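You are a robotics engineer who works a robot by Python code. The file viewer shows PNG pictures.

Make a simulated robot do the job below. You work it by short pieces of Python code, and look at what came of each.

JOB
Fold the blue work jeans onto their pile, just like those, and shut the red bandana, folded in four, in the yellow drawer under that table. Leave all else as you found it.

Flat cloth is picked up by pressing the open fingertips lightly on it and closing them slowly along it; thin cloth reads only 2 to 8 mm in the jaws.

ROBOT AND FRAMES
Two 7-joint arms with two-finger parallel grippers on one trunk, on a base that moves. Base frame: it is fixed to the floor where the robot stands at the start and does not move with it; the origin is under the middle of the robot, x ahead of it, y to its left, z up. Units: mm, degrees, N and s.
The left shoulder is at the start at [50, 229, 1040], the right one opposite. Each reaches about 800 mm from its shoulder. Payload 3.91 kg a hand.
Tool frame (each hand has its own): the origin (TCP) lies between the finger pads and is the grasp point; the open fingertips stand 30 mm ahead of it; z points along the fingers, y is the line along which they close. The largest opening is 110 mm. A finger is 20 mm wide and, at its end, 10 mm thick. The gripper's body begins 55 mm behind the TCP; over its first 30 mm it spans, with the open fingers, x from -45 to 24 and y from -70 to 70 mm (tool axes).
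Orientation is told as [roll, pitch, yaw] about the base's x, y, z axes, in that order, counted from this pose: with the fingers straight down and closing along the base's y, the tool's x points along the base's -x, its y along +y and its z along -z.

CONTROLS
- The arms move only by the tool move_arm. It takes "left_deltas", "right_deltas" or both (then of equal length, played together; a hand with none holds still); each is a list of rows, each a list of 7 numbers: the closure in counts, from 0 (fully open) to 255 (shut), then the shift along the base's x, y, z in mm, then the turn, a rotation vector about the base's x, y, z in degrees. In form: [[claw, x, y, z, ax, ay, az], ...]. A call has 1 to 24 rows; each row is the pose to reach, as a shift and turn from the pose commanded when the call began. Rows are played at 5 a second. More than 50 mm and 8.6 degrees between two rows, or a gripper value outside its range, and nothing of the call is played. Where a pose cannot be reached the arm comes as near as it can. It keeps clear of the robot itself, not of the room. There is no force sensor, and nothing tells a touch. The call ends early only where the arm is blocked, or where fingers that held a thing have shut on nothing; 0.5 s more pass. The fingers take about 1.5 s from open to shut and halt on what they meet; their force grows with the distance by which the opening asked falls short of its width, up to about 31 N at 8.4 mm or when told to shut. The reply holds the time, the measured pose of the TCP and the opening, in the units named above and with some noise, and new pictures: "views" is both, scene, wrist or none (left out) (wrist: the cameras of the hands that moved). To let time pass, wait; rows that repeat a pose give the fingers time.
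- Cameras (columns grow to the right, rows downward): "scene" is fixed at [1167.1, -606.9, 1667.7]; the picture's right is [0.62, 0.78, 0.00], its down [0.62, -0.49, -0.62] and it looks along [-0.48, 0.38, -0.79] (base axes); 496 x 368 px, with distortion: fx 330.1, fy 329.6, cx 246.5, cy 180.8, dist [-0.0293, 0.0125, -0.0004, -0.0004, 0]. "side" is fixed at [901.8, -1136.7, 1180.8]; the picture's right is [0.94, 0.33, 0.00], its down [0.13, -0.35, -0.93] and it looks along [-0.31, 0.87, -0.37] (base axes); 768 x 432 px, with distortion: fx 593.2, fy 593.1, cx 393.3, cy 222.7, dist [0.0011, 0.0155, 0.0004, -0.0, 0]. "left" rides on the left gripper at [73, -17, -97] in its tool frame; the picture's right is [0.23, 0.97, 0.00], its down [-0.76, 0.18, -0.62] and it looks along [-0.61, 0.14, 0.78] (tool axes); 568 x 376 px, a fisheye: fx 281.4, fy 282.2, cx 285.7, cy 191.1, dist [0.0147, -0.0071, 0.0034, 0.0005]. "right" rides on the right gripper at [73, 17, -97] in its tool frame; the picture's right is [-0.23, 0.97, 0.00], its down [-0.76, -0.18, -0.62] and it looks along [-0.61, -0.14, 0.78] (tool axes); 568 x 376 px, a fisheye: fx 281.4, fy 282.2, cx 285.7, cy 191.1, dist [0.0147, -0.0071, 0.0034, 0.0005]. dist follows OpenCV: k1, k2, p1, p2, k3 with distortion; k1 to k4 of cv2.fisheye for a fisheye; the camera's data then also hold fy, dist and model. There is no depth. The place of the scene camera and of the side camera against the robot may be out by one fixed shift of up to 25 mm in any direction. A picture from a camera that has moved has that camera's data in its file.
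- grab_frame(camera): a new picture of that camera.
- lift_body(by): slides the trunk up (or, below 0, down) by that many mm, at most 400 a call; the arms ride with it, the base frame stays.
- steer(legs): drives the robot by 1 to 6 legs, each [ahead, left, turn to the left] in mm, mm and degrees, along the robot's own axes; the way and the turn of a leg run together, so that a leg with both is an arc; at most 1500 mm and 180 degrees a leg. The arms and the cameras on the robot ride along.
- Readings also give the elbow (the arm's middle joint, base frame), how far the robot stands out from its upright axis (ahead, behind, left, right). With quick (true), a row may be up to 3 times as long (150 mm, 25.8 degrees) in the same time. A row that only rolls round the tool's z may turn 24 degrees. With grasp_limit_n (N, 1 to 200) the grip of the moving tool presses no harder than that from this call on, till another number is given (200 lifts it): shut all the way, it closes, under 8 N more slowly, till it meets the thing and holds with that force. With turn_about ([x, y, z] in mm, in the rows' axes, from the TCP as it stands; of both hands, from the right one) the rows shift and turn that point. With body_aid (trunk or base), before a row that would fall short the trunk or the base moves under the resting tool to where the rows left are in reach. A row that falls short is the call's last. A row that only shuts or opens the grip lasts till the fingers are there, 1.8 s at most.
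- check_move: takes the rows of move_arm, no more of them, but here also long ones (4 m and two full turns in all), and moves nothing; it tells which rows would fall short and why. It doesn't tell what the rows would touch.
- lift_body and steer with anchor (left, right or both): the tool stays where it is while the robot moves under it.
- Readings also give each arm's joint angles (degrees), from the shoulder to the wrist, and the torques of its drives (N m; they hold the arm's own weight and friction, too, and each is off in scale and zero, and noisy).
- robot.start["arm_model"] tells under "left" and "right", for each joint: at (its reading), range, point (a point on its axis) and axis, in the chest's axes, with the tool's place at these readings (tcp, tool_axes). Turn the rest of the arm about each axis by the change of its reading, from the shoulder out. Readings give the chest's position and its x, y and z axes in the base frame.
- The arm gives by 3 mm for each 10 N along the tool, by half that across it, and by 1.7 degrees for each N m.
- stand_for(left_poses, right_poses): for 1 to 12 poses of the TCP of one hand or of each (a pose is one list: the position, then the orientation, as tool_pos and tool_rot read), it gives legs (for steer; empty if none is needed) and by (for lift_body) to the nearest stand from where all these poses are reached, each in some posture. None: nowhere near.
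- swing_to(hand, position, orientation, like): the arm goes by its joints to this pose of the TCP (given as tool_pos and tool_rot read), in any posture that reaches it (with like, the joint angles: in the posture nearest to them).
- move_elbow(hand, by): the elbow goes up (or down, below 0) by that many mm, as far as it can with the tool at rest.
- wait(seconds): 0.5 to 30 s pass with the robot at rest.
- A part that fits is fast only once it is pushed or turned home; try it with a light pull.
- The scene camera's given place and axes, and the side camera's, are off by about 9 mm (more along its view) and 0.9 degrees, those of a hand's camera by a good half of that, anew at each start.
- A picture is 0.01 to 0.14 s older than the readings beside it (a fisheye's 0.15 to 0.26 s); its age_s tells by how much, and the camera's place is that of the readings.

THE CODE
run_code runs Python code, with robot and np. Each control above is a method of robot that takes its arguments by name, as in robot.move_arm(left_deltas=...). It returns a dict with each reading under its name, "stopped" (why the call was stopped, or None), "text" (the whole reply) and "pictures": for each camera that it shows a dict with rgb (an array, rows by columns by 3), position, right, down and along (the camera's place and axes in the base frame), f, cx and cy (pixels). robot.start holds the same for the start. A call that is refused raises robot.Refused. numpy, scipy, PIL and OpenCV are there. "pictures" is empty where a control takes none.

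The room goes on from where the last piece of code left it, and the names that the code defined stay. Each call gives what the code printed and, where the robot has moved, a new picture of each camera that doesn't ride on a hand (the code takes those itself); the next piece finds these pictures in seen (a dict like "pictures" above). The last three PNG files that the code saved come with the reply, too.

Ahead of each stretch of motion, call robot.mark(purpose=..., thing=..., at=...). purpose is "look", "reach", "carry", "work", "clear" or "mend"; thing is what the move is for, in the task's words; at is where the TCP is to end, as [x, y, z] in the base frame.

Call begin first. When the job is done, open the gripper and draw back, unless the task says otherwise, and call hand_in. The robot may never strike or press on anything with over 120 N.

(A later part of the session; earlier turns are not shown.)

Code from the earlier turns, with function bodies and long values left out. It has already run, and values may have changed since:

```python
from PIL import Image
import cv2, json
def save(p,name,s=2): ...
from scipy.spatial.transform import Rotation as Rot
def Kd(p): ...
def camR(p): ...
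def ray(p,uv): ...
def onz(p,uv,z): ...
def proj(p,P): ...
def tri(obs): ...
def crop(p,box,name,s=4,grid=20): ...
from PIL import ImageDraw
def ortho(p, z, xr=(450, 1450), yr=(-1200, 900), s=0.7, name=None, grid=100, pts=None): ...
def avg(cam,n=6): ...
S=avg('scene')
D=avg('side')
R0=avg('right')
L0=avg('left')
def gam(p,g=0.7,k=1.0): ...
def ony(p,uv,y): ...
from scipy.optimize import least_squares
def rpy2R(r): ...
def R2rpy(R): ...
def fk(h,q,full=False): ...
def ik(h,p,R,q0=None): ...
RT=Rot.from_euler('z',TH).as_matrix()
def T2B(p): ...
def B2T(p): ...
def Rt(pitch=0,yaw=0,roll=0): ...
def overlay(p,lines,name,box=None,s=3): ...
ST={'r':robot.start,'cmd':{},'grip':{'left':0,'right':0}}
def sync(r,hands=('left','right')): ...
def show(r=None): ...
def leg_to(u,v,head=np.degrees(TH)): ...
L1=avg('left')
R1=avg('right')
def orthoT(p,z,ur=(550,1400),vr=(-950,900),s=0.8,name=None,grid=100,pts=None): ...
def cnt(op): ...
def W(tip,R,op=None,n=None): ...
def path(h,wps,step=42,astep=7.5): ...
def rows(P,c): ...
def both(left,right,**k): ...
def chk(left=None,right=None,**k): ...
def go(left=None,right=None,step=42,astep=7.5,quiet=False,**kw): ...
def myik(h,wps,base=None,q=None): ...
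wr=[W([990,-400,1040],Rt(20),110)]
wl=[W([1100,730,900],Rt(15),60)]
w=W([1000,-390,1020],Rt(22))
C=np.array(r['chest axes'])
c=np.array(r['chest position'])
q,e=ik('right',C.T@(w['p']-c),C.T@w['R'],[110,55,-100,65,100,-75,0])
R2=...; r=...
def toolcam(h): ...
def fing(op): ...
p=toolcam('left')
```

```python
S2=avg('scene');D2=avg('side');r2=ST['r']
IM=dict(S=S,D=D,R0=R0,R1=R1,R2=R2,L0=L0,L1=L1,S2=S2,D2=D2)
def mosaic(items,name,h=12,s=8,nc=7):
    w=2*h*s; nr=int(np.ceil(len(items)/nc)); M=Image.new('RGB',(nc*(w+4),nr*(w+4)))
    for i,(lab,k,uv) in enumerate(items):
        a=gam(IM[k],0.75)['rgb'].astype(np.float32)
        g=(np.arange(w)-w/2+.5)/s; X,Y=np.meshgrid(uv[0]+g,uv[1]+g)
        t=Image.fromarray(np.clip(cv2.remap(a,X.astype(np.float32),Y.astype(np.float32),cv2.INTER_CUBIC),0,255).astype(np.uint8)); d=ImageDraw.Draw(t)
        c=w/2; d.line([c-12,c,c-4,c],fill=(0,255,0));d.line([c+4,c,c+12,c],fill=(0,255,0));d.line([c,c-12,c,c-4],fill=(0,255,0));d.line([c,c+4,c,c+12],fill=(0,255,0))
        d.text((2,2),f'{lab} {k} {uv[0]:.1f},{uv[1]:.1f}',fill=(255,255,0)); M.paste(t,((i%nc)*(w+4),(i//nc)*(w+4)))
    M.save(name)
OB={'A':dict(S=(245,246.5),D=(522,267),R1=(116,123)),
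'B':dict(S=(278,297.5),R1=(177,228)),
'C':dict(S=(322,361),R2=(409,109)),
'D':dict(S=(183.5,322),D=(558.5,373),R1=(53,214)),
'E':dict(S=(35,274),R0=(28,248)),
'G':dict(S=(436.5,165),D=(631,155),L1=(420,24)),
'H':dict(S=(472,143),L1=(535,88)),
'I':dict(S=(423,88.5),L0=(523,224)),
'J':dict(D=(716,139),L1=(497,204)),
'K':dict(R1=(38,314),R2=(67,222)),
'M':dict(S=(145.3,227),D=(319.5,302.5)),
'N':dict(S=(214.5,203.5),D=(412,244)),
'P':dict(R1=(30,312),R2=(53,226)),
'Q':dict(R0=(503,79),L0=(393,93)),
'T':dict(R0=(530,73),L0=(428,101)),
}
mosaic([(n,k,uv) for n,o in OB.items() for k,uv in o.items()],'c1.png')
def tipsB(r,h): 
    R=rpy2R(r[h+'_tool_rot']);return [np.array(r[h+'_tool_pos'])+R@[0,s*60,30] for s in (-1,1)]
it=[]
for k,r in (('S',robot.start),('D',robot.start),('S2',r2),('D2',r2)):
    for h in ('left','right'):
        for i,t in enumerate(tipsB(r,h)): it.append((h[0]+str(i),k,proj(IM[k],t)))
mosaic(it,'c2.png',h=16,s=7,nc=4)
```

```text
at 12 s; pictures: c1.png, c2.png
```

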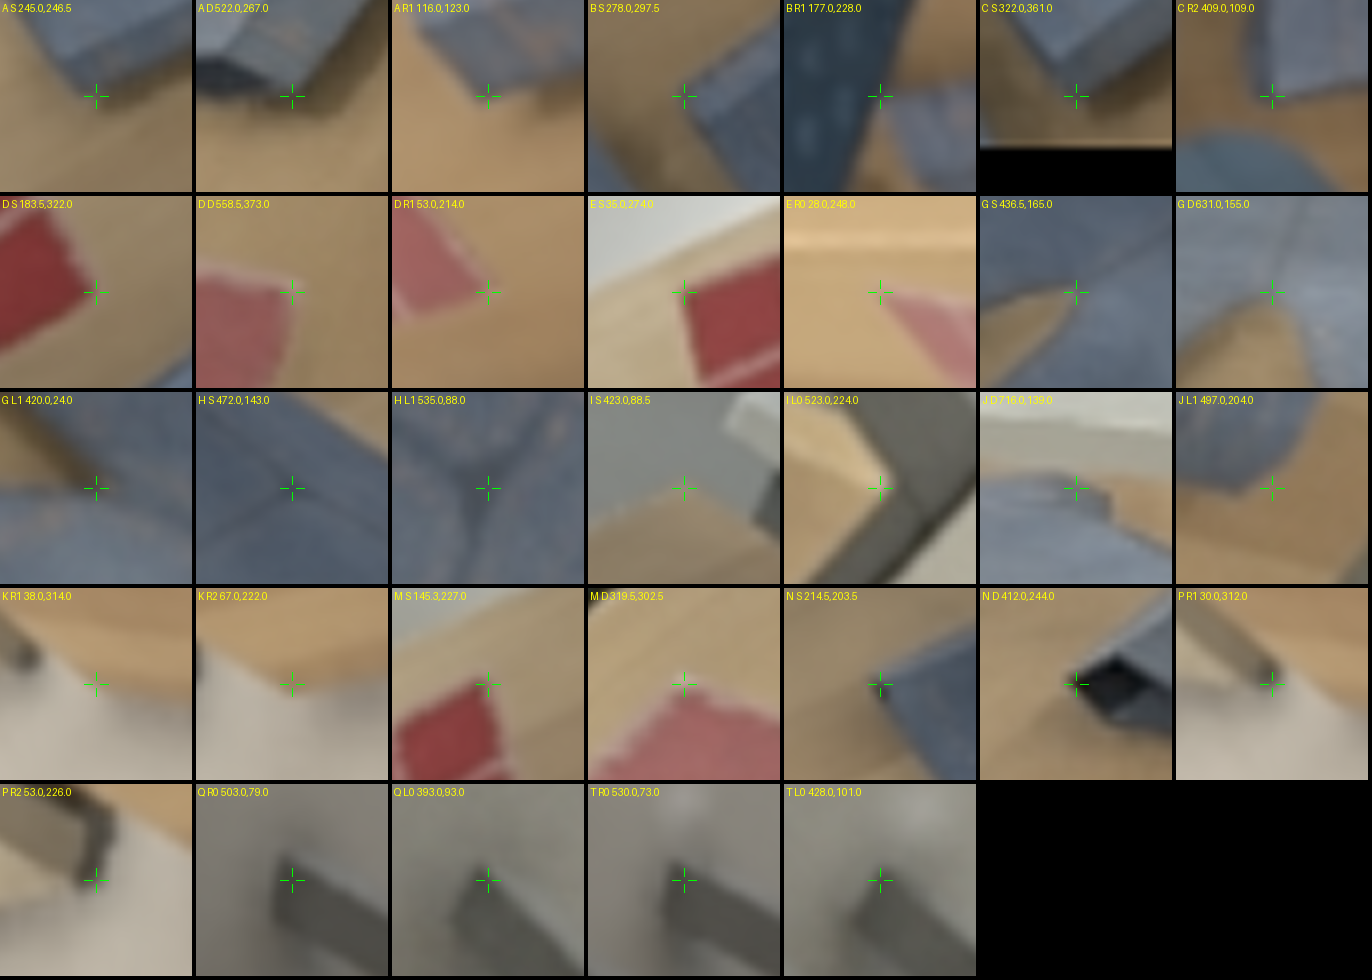

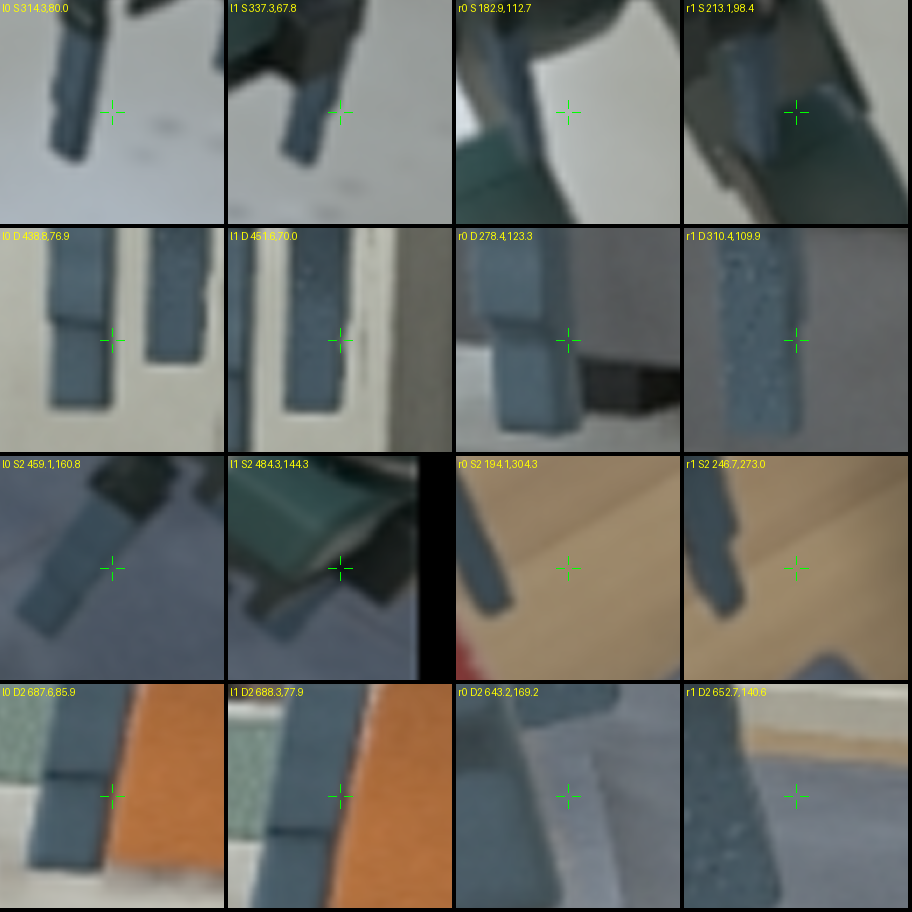

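```python
OB['A']['S']=(244.5,246.3);OB['B']['S']=(278,297);OB['H']['L1']=(533.5,87.5);OB['G']['L1']=(422,24);OB['G']['D']=(631,156)
OB['J']['D']=(719.5,139.5);OB['J']['L1']=(493,204);OB['I']['L0']=(523.5,223.5);OB['N']={'S':(214,203.5),'D':(411,243.5)}
OB['Q']={'R0':(502,76.5),'L0':(392.5,91.5)};OB['T']={'R0':(529,70.8),'L0':(428,99.3)};OB['K']['R1']=(38.5,314.5);del OB['P']
OB['E']['S']=(34.7,273.5);OB['M']['S']=(145.6,226.3)
FT=[('S',robot.start,'left',-1,(308.2,86.0)),('S',robot.start,'left',1,(331.6,74.1)),('S',robot.start,'right',1,(208.2,105.3)),
('D',robot.start,'left',-1,(434.4,86.6)),('D',robot.start,'left',1,(447.7,80)),('D',robot.start,'right',-1,(274.4,136.2)),('D',robot.start,'right',1,(306,123)),
('S2',r2,'left',-1,(448.4,168.5)),('S2',r2,'right',-1,(183.5,309.3)),('S2',r2,'right',1,(236.8,278.3)),('D2',r2,'left',-1,(681,96.2)),('D2',r2,'right',-1,(630,187.5))]
FC={'right':[((10,-1),(177.5,162.8)),((-10,-1),(191,189)),((10,1),(392.5,115.8)),((-10,1),(394,149.5))],
'left':[((10,-1),(179.8,110.8)),((-10,-1),(178.5,143.3)),((10,1),(391.5,154)),((-10,1),(378.5,181.5))]}
TC={h:toolcam(h) for h in FC}
CI={'S':0,'D':1,'R':2,'L':3}
def corr(p,x):
    R=camR(p); q=dict(p); q['position']=np.array(p['position'])+R.T@x[:3]
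    R2_=Rot.from_rotvec(np.radians(x[3:6])).as_matrix()@R
    q['right'],q['down'],q['along']=R2_; return q
ONT=['D','E','I','K','M']
def BA():
    names=list(OB); P0=np.array([tri([(IM[k],uv) for k,uv in OB[n].items()])[0] for n in names])
    def f(x):
        cs=x[:24].reshape(4,6);sh=x[24:27];ho=x[27];zt=x[28];P=x[29:].reshape(-1,3);res=[]
        C={}
        for k in IM:
            C[k]=corr(IM[k],cs[CI[k[0]]])
            if k[0] in 'SD': C[k]['position']=C[k]['position']+sh
        for n,X in zip(names,P):
            for k,uv in OB[n].items(): res+=list((proj(C[k],X)-uv)/(1.0 if k[0] in 'SD' else 1.5))
            if n[0] in ONT or n[0]=='b': res.append((X[2]-zt-(0 if n in 'IK' else 1.5))/1.0)
            elif n in 'ABCGHN': res.append((X[2]-zt-7)/4)
            elif n in 'QT': res.append(X[2]/15)
        for k,r,h,s,uv in FT:
            X=np.array(r[h+'_tool_pos'])+rpy2R(r[h+'_tool_rot'])@[0,s*(ho+5),30]; res+=list((proj(C[k],X)-uv)/1.5)
        for h in FC:
            c=corr(TC[h],cs[CI[h[0].upper()]])
            for (a,s),uv in FC[h]: res+=list((proj(c,[a,s*ho,30])-uv)/1.5)
        res+=list((cs/np.array([[7,7,9,.7,.7,.7]]*2+[[3.5,3.5,5,.45,.45,.45]]*2)).ravel())+list(sh/14)+[(ho-55)/4]
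        return np.array(res)
    x0=np.r_[np.zeros(27),55,810,P0.ravel()]
    s=least_squares(f,x0,loss='soft_l1',f_scale=1.5); x=s.x
    cov=np.linalg.inv(s.jac.T@s.jac)
    print('cams',x[:24].reshape(4,6).round(1),'shift',x[24:27].round(1),'half',x[27].round(1),'zt',x[28].round(1),'+-',np.sqrt(cov[28,28]).round(1),'rms',np.sqrt(np.mean(s.fun**2)).round(2),np.abs(s.fun).max().round(1))
    for n,X in zip(names,x[29:].reshape(-1,3)): print(n,B2T(X).round())
    return x
XB=BA()
def fix(p,cam):
    i={'scene':0,'side':1,'right':2,'left':3}[cam]; q=corr(p,XB[:24].reshape(4,6)[i])
    if i<2: q['position']=q['position']+XB[24:27]
    return q
ZT=XB[28]
a=orthoT(gam(fix(S,'scene')),ZT+5,name='c1.png');orthoT(gam(fix(L1,'left')),ZT+5,name='c2.png');orthoT(gam(fix(R2,'right')),ZT+5,name='c3.png')
```

```text
cams [[ 4.9 -2.1 -0.4 -0.5 -0.4  0.8]
 [-0.8  0.1 -5.1 -0.5 -0.  -0.1]
 [ 1.  -0.8  4.8 -0.5  0.1 -0.1]
 [ 0.5  0.   2.8  0.7  0.2 -0.4]] shift [ 7.8  6.4 11.1] half 56.8 zt 801.6 +- 1.9 rms 0.49 1.7
A [ 854. -221.  807.]
B [1027. -221.  809.]
C [1208. -218.  811.]
D [ 956. -460.  803.]
E [ 624. -761.  803.]
G [934. 548. 802.]
H [931. 751. 808.]
I [591. 883. 801.]
J [1138.  827.  803.]
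K [ 1353. -1095.   802.]
M [ 637. -441.  803.]
N [ 673. -223.  810.]
Q [626. 838.   0.]
T [ 583. 1013.    3.]
at 12 s; pictures: c1.png, c2.png, c3.png
```

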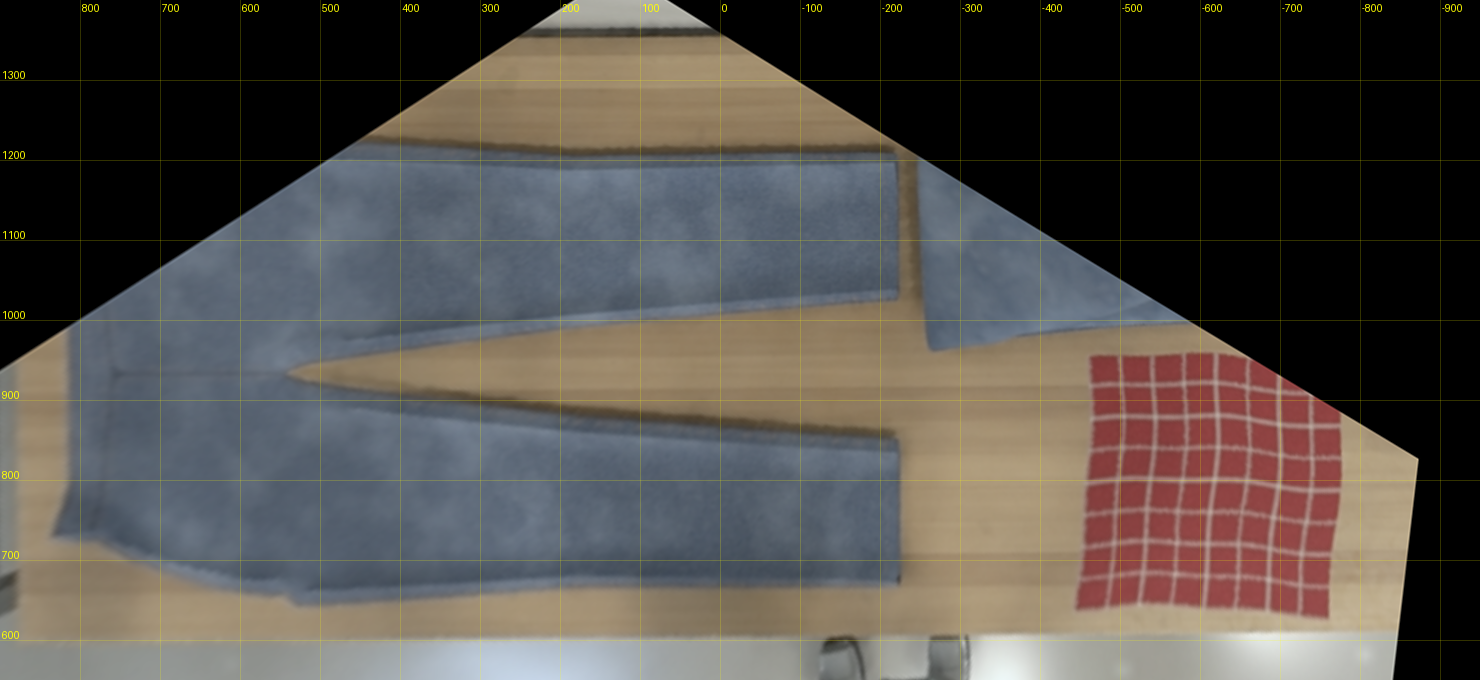

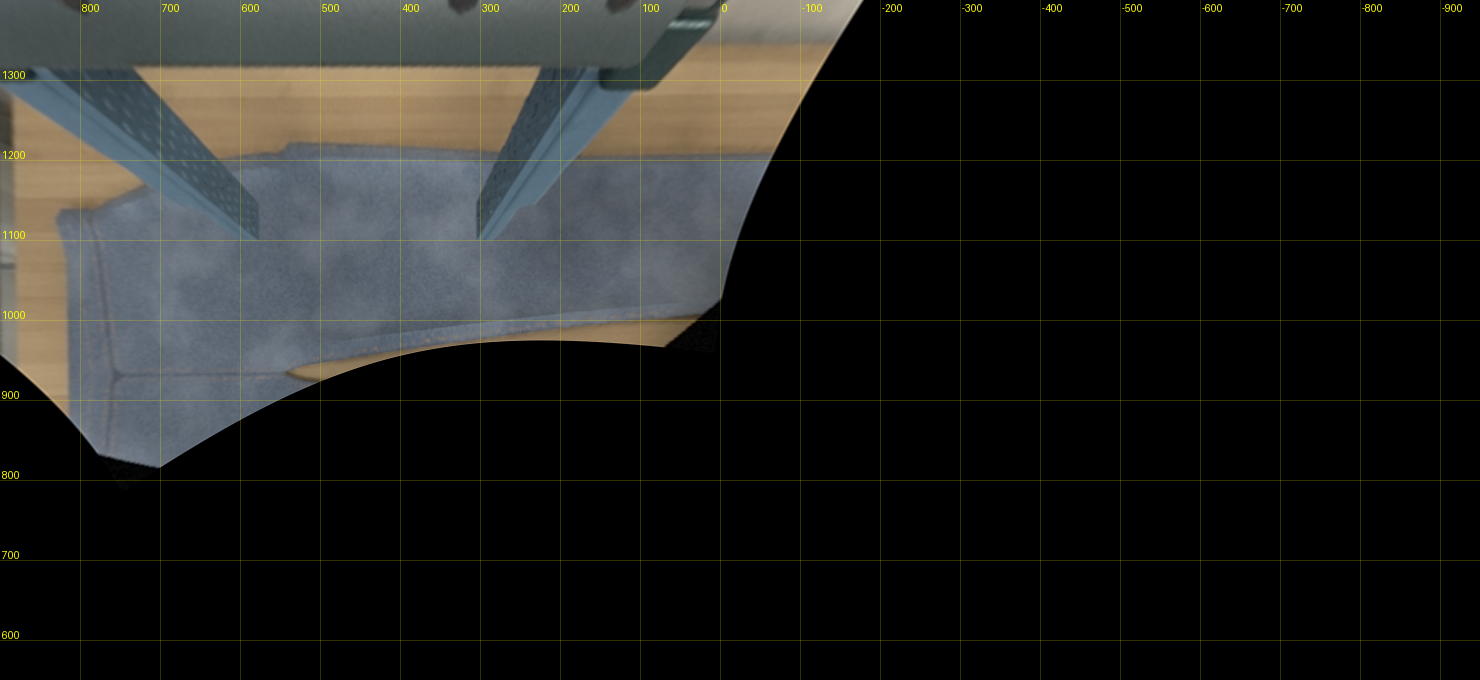

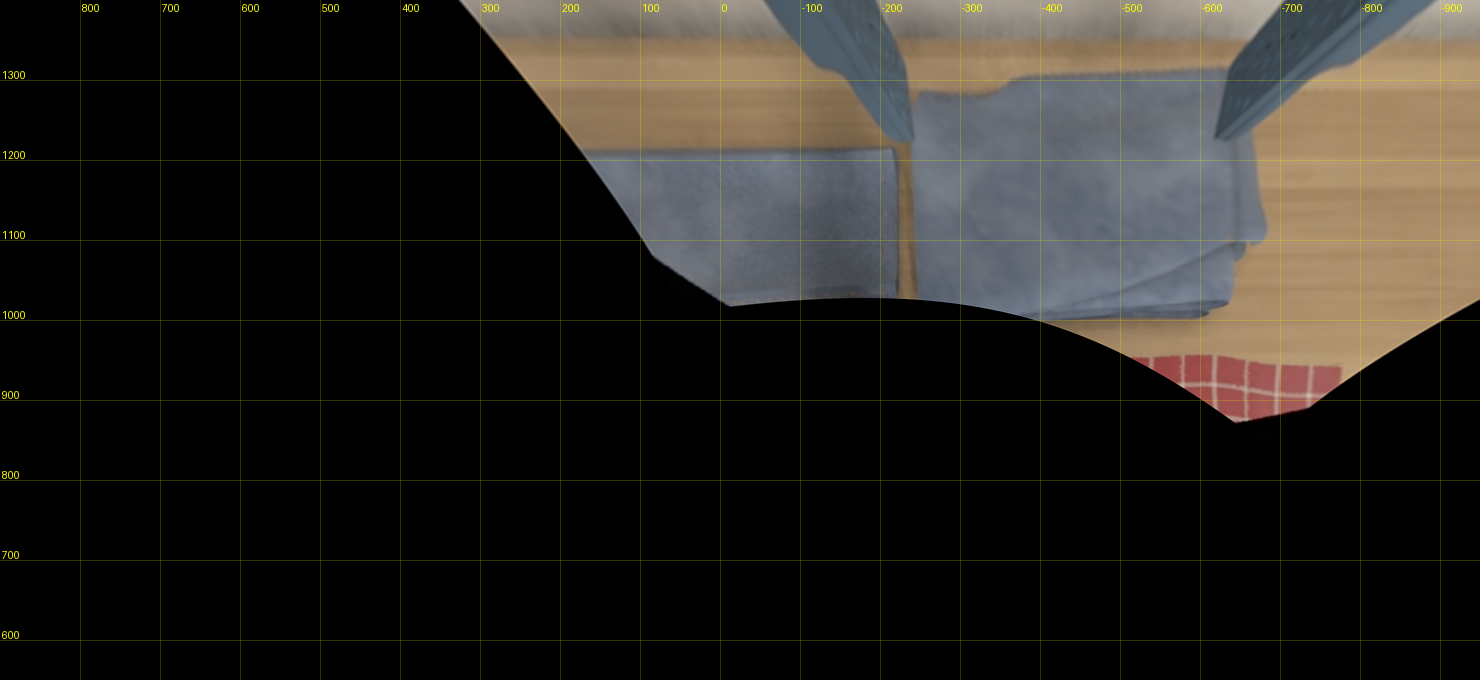

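```python
cS,cD,cR1,cR2=fix(S,'scene'),fix(D,'side'),fix(R1,'right'),fix(R2,'right')
for n,o in [('pile near-left',[(cS,(252,285.5)),(cD,(607,271))]),('near-right top',[(cR1,(26.5,255)),(cR2,(96.5,81))]),('near-right low',[(cR1,(32,244)),(cR2,(104,67.5))]),('waist corner',[(cR1,(39,276.5)),(cR2,(107.5,125))])]:
    X,e=tri(o);print(n,B2T(X).round(),e)
def arc(u0,u1,v0,v1,h,p0,p1,z0,z1,n=8,roll1=0):
    o=[]
    for k in range(n+1):
        a=np.pi*k/n; t=(1-np.cos(a))/2
        o.append(W([u0+(u1-u0)*t,v0+(v1-v0)*t,z0+(z1-z0)*t+h*np.sin(a)],Rt(p0+(p1-p0)*t,0,roll1*t)))
    return o
for vb,zb in ((260,1040),(260,1120)):
    print(vb,zb)
    myik('right',arc(1195,705,-175,-150,190,30,25,806,820,6),base=[484,vb,zb])
    myik('left',arc(1150,745,745,720,165,27,40,806,820,6),base=[484,vb,zb])
orthoT(gam(fix(L1,'left')),ZT+6,ur=(900,1250),vr=(480,880),s=2.5,grid=50,name='c2.png')
```

```text
pile near-left [ 977. -272.  848.] [0.1, 0.1]
near-right top [1008. -606.  840.] [1.8, 1.8]
near-right low [1007. -607.  811.] [0.4, 0.4]
waist corner [1076. -641.  842.] [2.0, 2.0]
260 1040
right [1180. -175.  832.] err 0.0 [85.0, 39.0, -87.0, 38.0, 89.0, -56.0, -1.0]
right [1147. -173.  928.] err 0.0 [94.0, 48.0, -87.0, 55.0, 85.0, -67.0, 7.0]
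right [1058. -169. 1000.] err 0.0 [103.0, 63.0, -85.0, 80.0, 84.0, -80.0, 17.0]
right [ 936. -162. 1030.] err 0.0 [108.0, 80.0, -81.0, 105.0, 89.0, -91.0, 25.0]
right [ 814. -156. 1008.] err 0.0 [111.0, 100.0, -78.0, 128.0, 95.0, -95.0, 28.0]
right [ 725. -152.  941.] err 9.6 [140.0, 124.0, -100.0, 142.0, 91.0, -107.0, 20.0]
right [ 692. -150.  847.] err 32.6 [106.0, 137.0, -102.0, 142.0, 83.0, -75.0, 4.0]
left [1136.  745.  833.] err 0.0 [93.0, 48.0, -107.0, 46.0, 104.0, -54.0, -4.0]
left [1109.  743.  916.] err 0.0 [105.0, 56.0, -108.0, 59.0, 99.0, -62.0, 2.0]
left [1034.  739.  978.] err 0.0 [115.0, 71.0, -105.0, 82.0, 91.0, -70.0, 11.0]
left [ 931.  732. 1003.] err 0.0 [122.0, 89.0, -99.0, 106.0, 87.0, -79.0, 17.0]
left [828. 726. 983.] err 0.0 [123.0, 111.0, -94.0, 126.0, 87.0, -83.0, 15.0]
left [753. 722. 925.] err 0.0 [122.0, 133.0, -96.0, 138.0, 85.0, -79.0, 5.0]
left [726. 720. 843.] err 0.0 [110.0, 145.0, -108.0, 140.0, 77.0, -58.0, -4.0]
260 1120
right [1180. -175.  832.] err 0.0 [76.0, 34.0, -86.0, 28.0, 91.0, -49.0, -7.0]
right [1147. -173.  928.] err 0.0 [86.0, 49.0, -88.0, 55.0, 84.0, -58.0, 8.0]
right [1058. -169. 1000.] err 0.0 [93.0, 66.0, -86.0, 84.0, 81.0, -70.0, 20.0]
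right [ 936. -162. 1030.] err 0.0 [97.0, 85.0, -83.0, 111.0, 84.0, -78.0, 27.0]
right [ 814. -156. 1008.] err 0.0 [98.0, 107.0, -83.0, 134.0, 87.0, -79.0, 27.0]
right [ 725. -152.  941.] err 19.9 [111.0, 130.0, -103.0, 142.0, 81.0, -78.0, 13.0]
right [ 692. -150.  847.] err 13.5 [104.0, 139.0, -124.0, 142.0, 62.0, -59.0, 8.0]
left [1136.  745.  833.] err 0.0 [83.0, 45.0, -105.0, 39.0, 107.0, -46.0, -9.0]
left [1109.  743.  916.] err 0.0 [95.0, 56.0, -107.0, 59.0, 98.0, -53.0, 3.0]
left [1034.  739.  978.] err 0.0 [105.0, 73.0, -105.0, 85.0, 87.0, -60.0, 14.0]
left [ 931.  732. 1003.] err 0.0 [109.0, 93.0, -100.0, 110.0, 82.0, -66.0, 18.0]
left [828. 726. 983.] err 0.0 [108.0, 116.0, -99.0, 129.0, 80.0, -65.0, 15.0]
left [753. 722. 925.] err 0.0 [105.0, 136.0, -108.0, 138.0, 75.0, -54.0, 4.0]
left [726. 720. 843.] err 0.0 [105.0, 142.0, -126.0, 134.0, 65.0, -40.0, -3.0]
at 12 s; pictures: c2.png
```

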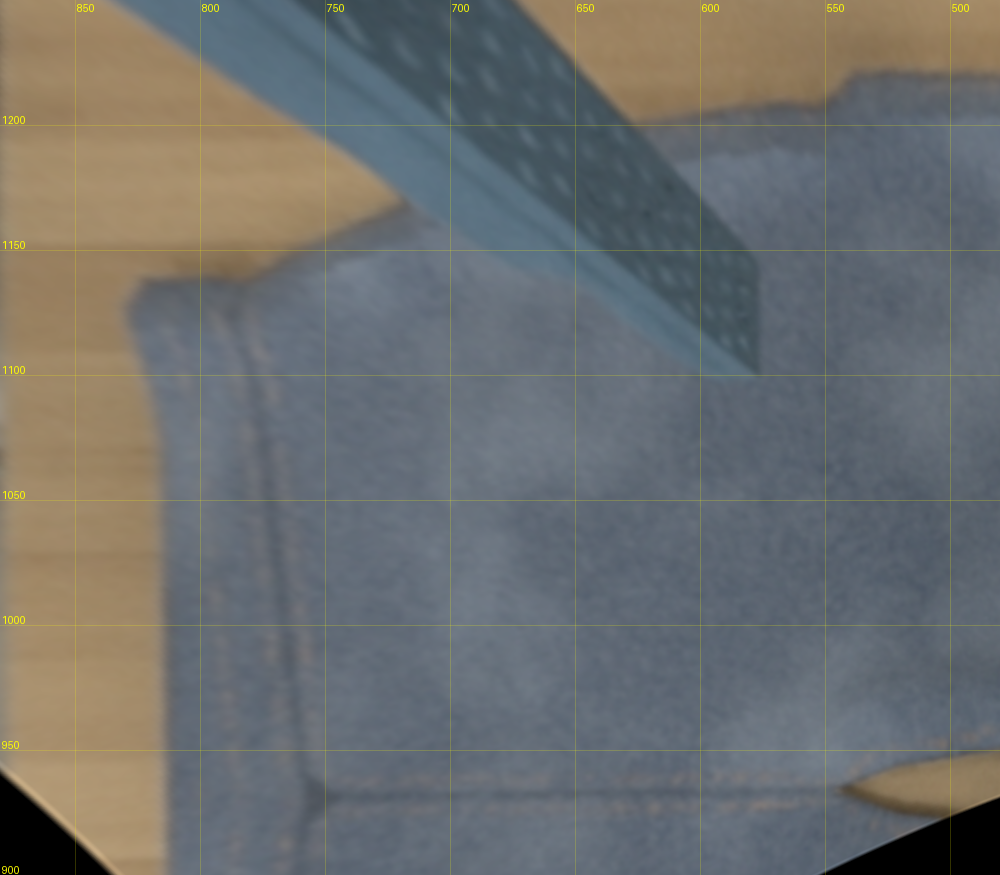

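```python
lg=leg_to(482,258);print(lg)
robot.mark(purpose='reach',thing='blue work jeans',at=T2B([1178,-170,833]).tolist())
r=robot.steer(legs=[lg]);sync(r);show()
wl=[W([1125,735,850],Rt(28),60,n=10)];wr=[W([1180,-170,850],Rt(31),60,n=10)]
c=chk(wl,wr)
if 'short' not in c['text']:
    go(wl,wr)
L3=fix(avg('left',3),'left');R3=fix(avg('right',3),'right');r3=ST['r']
def tipsT(h,r=None):
    r=r or ST['r'];R=rpy2R(r[h+'_tool_rot']);op=r[h+'_opening']
    return [B2T(np.array(r[h+'_tool_pos'])+R@[x,s*op/2,30]) for s in (-1,1) for x in (-10,10)]
orthoT(gam(L3),ZT+6,ur=(1000,1300),vr=(560,900),s=2.5,grid=50,name='c1.png',pts=tipsT('left'))
orthoT(gam(R3),ZT+6,ur=(1050,1350),vr=(-340,0),s=2.5,grid=50,name='c2.png',pts=tipsT('right'))
Image.fromarray(np.hstack([gam(L3)['rgb'],gam(R3)['rgb']]).astype(np.uint8)).save('c3.png')
```

```text
[-2.6526186792174467, 94.53732105533517, -0.3000000000000007]
t 14.1 stopped None base [480.6 258.4] -6.6 chest z 1040.3
  left T [1023.2  507.3 1012.9] tip [1023.1  507.4  982.9] err [0. 0. 0.] open 110.0 q [118.0, 37.0, -107.0, 72.0, 111.0, -98.0, 34.0] tau [12.92, -2.83, 5.26, -1.96, -0.02, -0.12, -0.07]
  right T [ 983.7 -298.6 1047.9] tip [ 995.  -298.6 1020.1] err [0. 0. 0.] open 110.0 q [114.0, 70.0, -88.0, 66.0, 89.0, -94.0, -4.0] tau [9.61, -5.11, 5.43, 1.3, 0.12, 0.27, -0.02]
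10 rows: every row is in reach
t 16.7 stopped None base [480.5 258.8] -6.6 chest z 1039.8
  left T [1110.8  735.4  876. ] tip [1124.8  735.4  849.4] err [-0.1  0.4 -0.5] open 59.6 q [100.0, 56.0, -108.0, 60.0, 98.0, -57.0, 3.0] tau [12.92, -2.52, 5.26, -0.82, -0.11, 0.4, -0.05]
  right T [1164.3 -169.3  876.1] tip [1179.7 -169.3  850.3] err [-0.2  0.7  0.4] open 59.6 q [91.0, 45.0, -92.0, 50.0, 88.0, -58.0, 6.0] tau [16.14, 0.19, 5.02, 1.03, -0.06, 0.55, 0.06]
at 17 s; pictures: scene, side, c1.png, c2.png, c3.png
```

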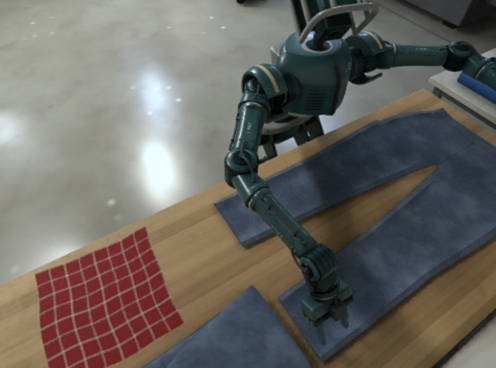

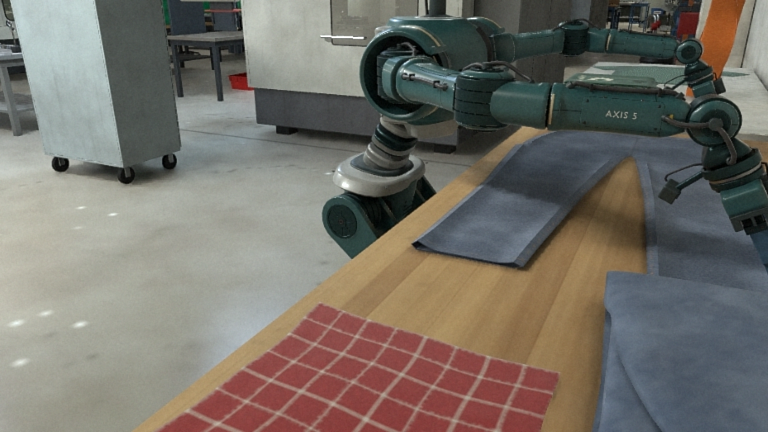

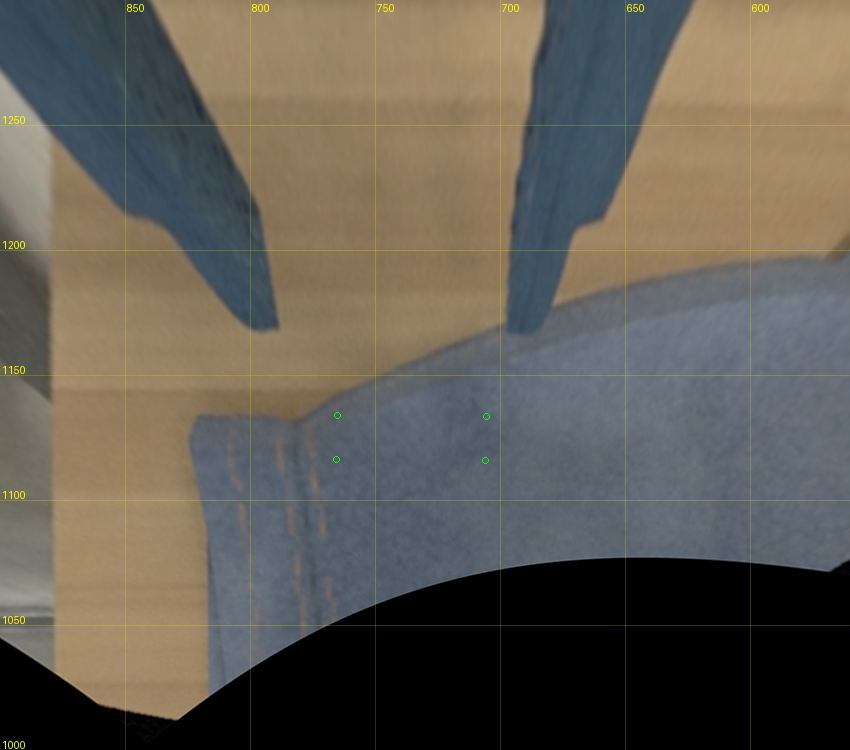

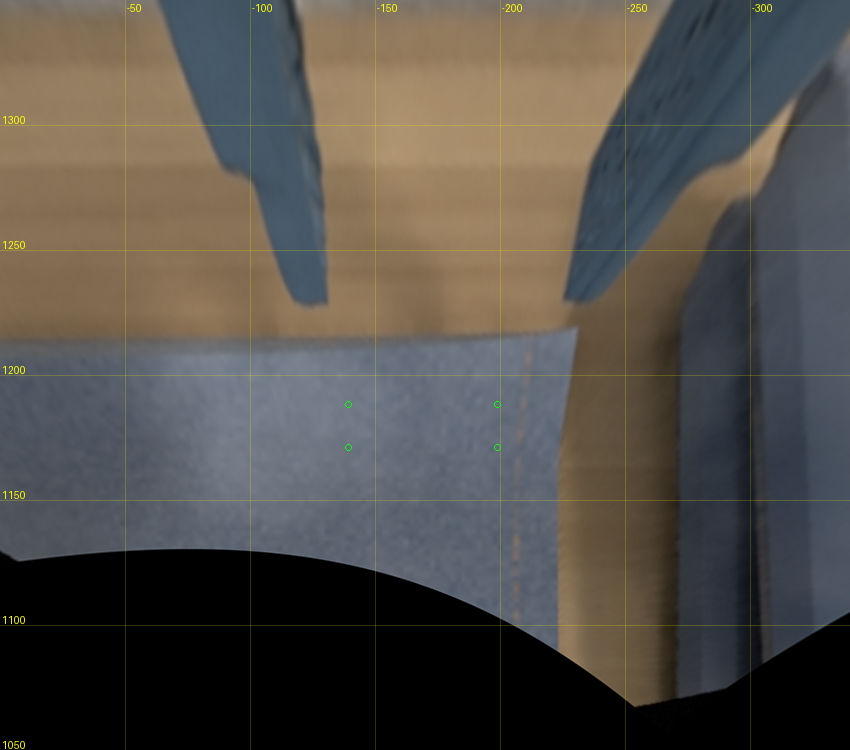

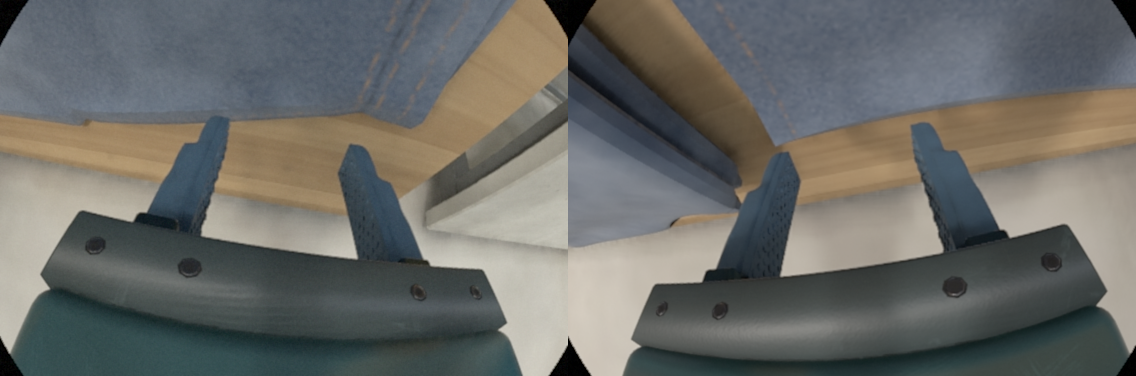

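```python
crop(gam(R3,0.6),(0,0,200,260),'c1.png',4)
def Jac(h,r):
    q=np.array(r[h+'_joint angles']);p0=fk(h,q)[0]
    return np.array([(fk(h,q+np.eye(7)[i]*0.01)[0]-p0)/np.radians(0.01) for i in range(7)]).T/1000
def force(h,r0,r1=None):
    r1=r1 or ST['r'];J=Jac(h,r1);d=np.array(r1[h+'_joint torques'])-np.array(r0[h+'_joint torques'])
    return (-np.linalg.lstsq(J.T,d,rcond=None)[0]).round(1)
go([W([1133,732,817],Rt(28),60,n=2),W([1133,732,808],Rt(28),60,n=2)],[W([1194,-172,817],Rt(31),60,n=2),W([1194,-172,808],Rt(31),60,n=2)])
print(force('left',r3),force('right',r3))
def hands(name='h.png',s=1.3):
    a=[fix(robot.grab_frame(camera=c)['pictures'][c],c) for c in ('left','right')]
    save(np.hstack([gam(p)['rgb'] for p in a]),name,s);return a
hands()
```

```text
t 17.9 stopped None base [480.5 258.8] -6.6 chest z 1040.1
  left T [1118.8  731.9  834.7] tip [1132.7  731.9  808.1] err [-0.1 -0.1  0.2] open 59.6 q [94.0, 53.0, -107.0, 57.0, 98.0, -53.0, 2.0] tau [12.7, -0.99, 4.96, -1.01, -0.09, 0.44, -0.06]
  right T [1178.8 -171.6  836.2] tip [1194.2 -171.6  810.5] err [0.2 0.4 2.5] open 59.6 q [86.0, 40.0, -91.0, 41.0, 90.0, -54.0, 1.0] tau [13.19, -0.04, 3.05, 1.26, 0.08, 0.24, 0.0]
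[ 2.6 -1.1 -0.7] [-0.1 -0.2  5. ]
at 18 s; pictures: scene, side, c1.png, h.png
```

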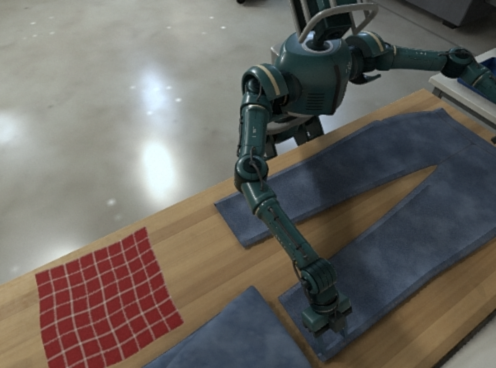

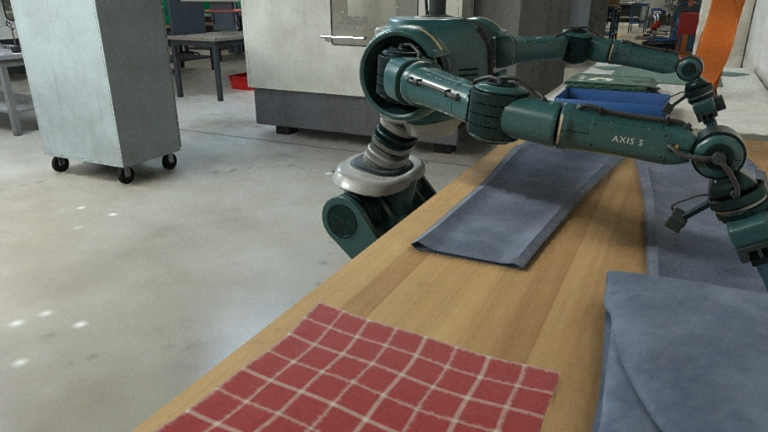

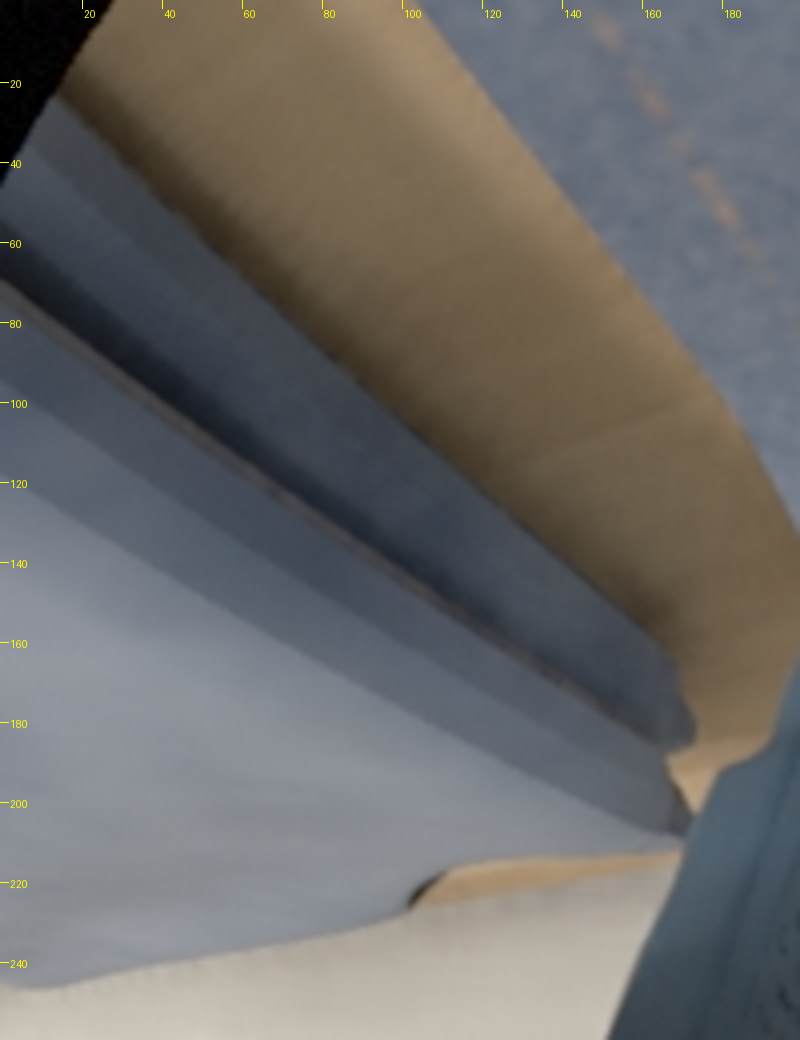

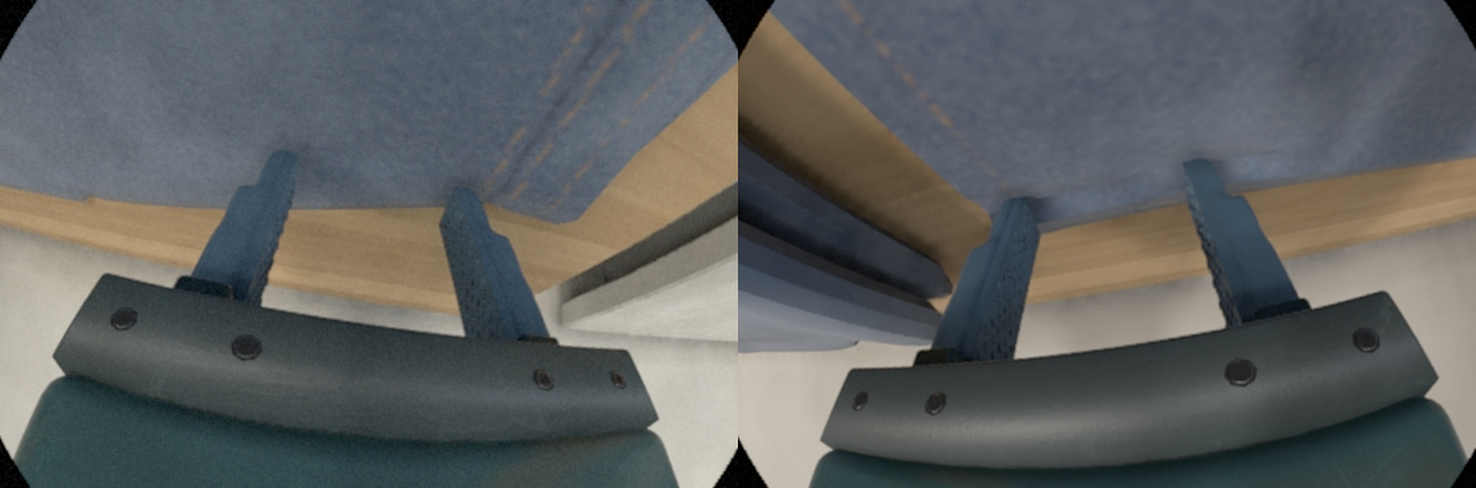

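```python
go([W([1133,732,803.5],Rt(28),60,n=1)],[W([1194,-172,807.5],Rt(31),60,n=1)])
print(force('left',r3),force('right',r3))
if ST['r']['left_tool_pos'][2]-ST['cmd']['left'][0][2]>1.0:
    go([W([1133,714,803.5],Rt(28),0,n=10),W([1133,714,803.5],Rt(28),0,n=1)],[W([1194,-154,807.5],Rt(31),0,n=10),W([1194,-154,807.5],Rt(31),0,n=1)])
    print(force('left',r3),force('right',r3))
hands()
```

```text
t 18.6 stopped None base [480.5 258.8] -6.6 chest z 1040.1
  left T [1118.4  732.2  831.2] tip [1132.4  732.2  804.7] err [-0.5  0.2  1.2] open 59.6 q [94.0, 54.0, -107.0, 57.0, 98.0, -52.0, 2.0] tau [11.79, -1.41, 4.93, -1.57, 0.0, 0.27, -0.14]
  right T [1178.8 -171.5  836.2] tip [1194.3 -171.4  810.6] err [0.2 0.5 3. ] open 59.6 q [86.0, 40.0, -90.0, 42.0, 90.0, -54.0, 1.0] tau [13.14, -0.42, 3.09, 1.22, 0.18, 0.1, 0.01]
[-0.1 -1.8  1.5] [-0.3 -0.5  5.1]
t 21.2 stopped None base [480.5 258.8] -6.6 chest z 1040.0
  left T [1118.1  714.4  831. ] tip [1132.2  714.4  804.5] err [-0.8  0.4  1. ] open 9.5 q [94.0, 54.0, -107.0, 60.0, 96.0, -52.0, 7.0] tau [11.85, -1.7, 4.71, -0.55, 0.1, 0.34, -0.13]
  right T [1178.3 -153.7  836.4] tip [1193.9 -153.7  810.8] err [-0.3  0.3  3.2] open 9.2 q [86.0, 41.0, -91.0, 46.0, 87.0, -54.0, 6.0] tau [12.73, -0.75, 3.6, 0.63, 0.27, -0.01, -0.03]
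[ 2.1 -0.2  0.9] [-2.6 -0.2  6.2]
at 21 s; pictures: scene, side, h.png
```

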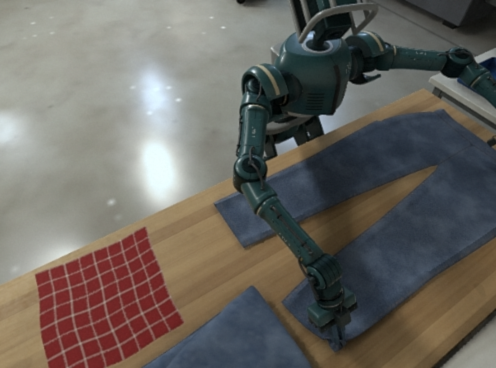

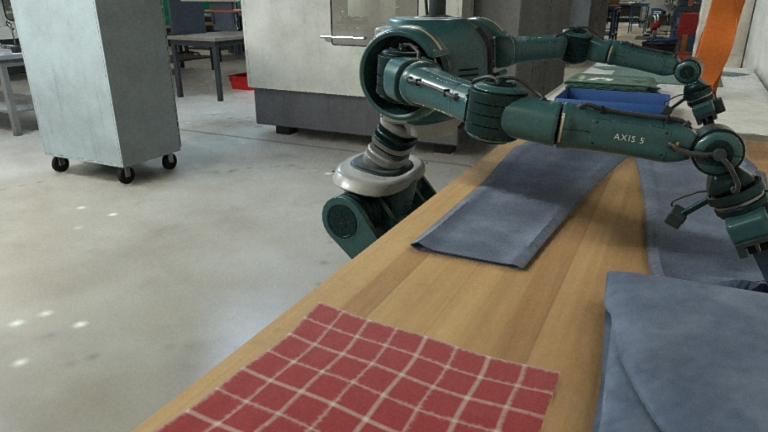

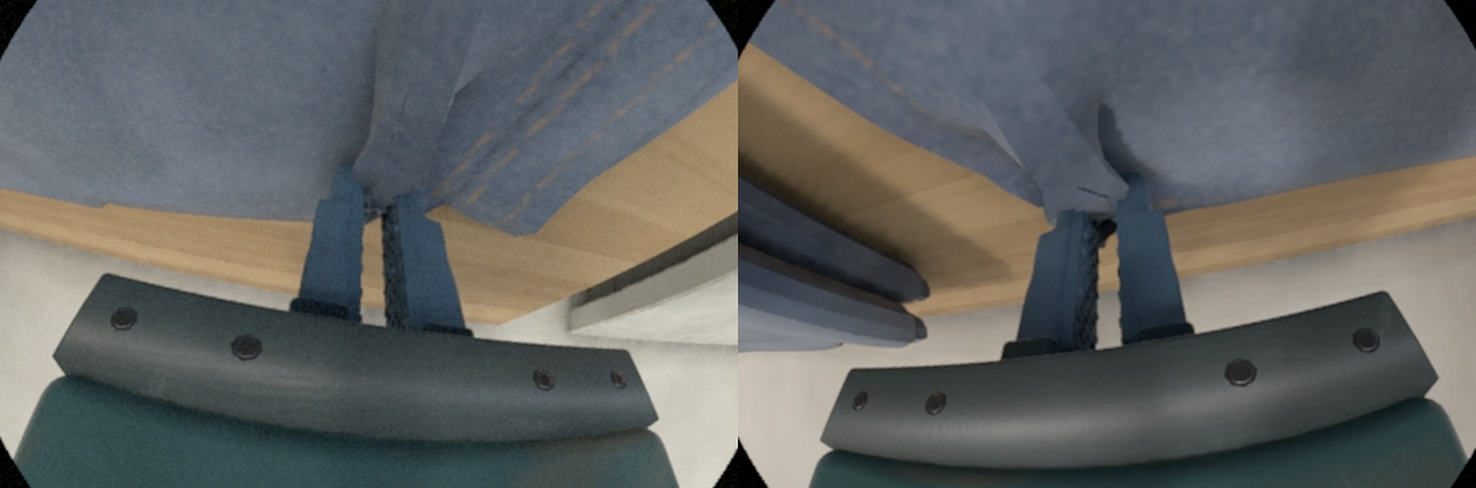

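```python
wl=[W([1128,716,840],Rt(28)),W([1105,718,890],Rt(30)),W([1060,718,935],Rt(32)),W([1000,718,965],Rt(35))]
wr=[W([1186,-156,850],Rt(31)),W([1150,-158,915],Rt(32)),W([1090,-158,965],Rt(33)),W([1015,-158,995],Rt(35))]
for a,n in zip(wl+wr,[2,2,2,2]*2): a['n']=n
robot.mark(purpose='work',thing='blue work jeans',at=wr[-1]['p'].tolist())
go(wl,wr);hands()
```

```text
t 23.2 stopped None base [480.5 258.8] -6.6 chest z 1039.2
  left T [983.2 717.  988.5] tip [1000.3  716.9  963.8] err [ 0.4 -1.  -1.1] open 9.6 q [119.0, 82.0, -103.0, 99.0, 86.0, -72.0, 18.0] tau [7.68, -3.88, 7.03, -1.66, -0.78, 0.46, -0.11]
  right T [ 998.  -156.4 1019. ] tip [1015.1 -156.2  994.4] err [ 0.2  1.6 -0.6] open 8.9 q [109.0, 75.0, -87.0, 100.0, 84.0, -78.0, 26.0] tau [9.68, -2.1, 6.56, -1.39, -0.74, 0.4, -0.04]
at 23 s; pictures: scene, side, h.png
```

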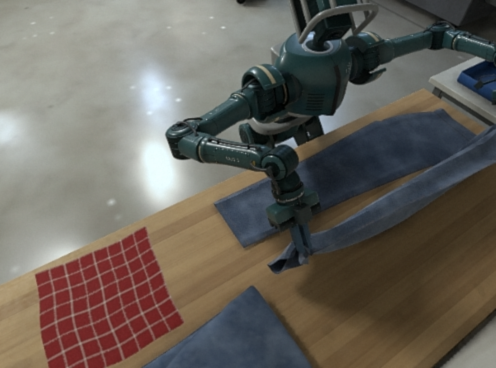

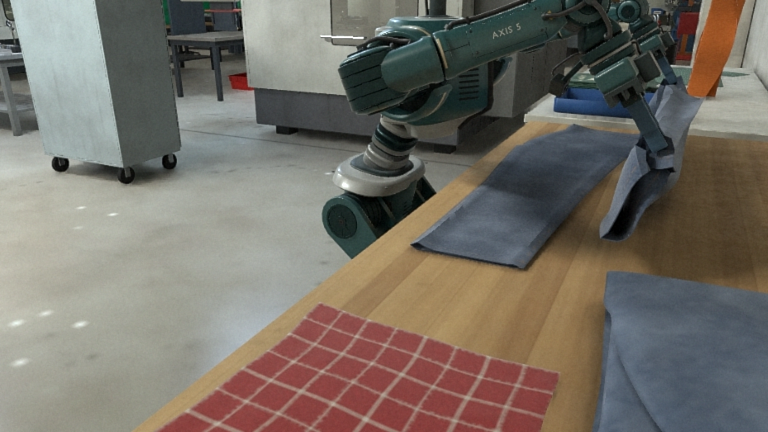

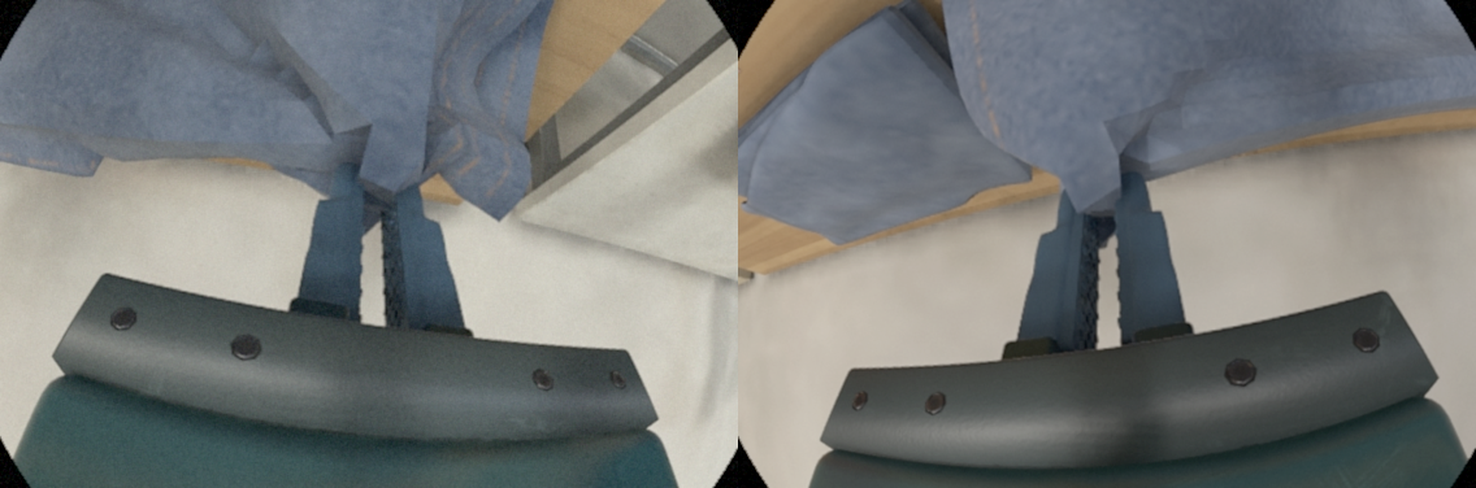

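```python
def fixed(n=3): return fix(avg('scene',n),'scene'),fix(avg('side',n),'side')
s,d=fixed()
crop(gam(d),(400,0,768,290),'c1.png',3.5);crop(gam(s),(200,60,496,320),'c2.png',4)
X,e=tri([(s,(271,266)),(d,(603,237))]);print(B2T(X),e)
```

```text
[ 962.18387755 -205.32599881  867.7       ] [2.1, 2.1]
at 27 s; pictures: c1.png, c2.png
```

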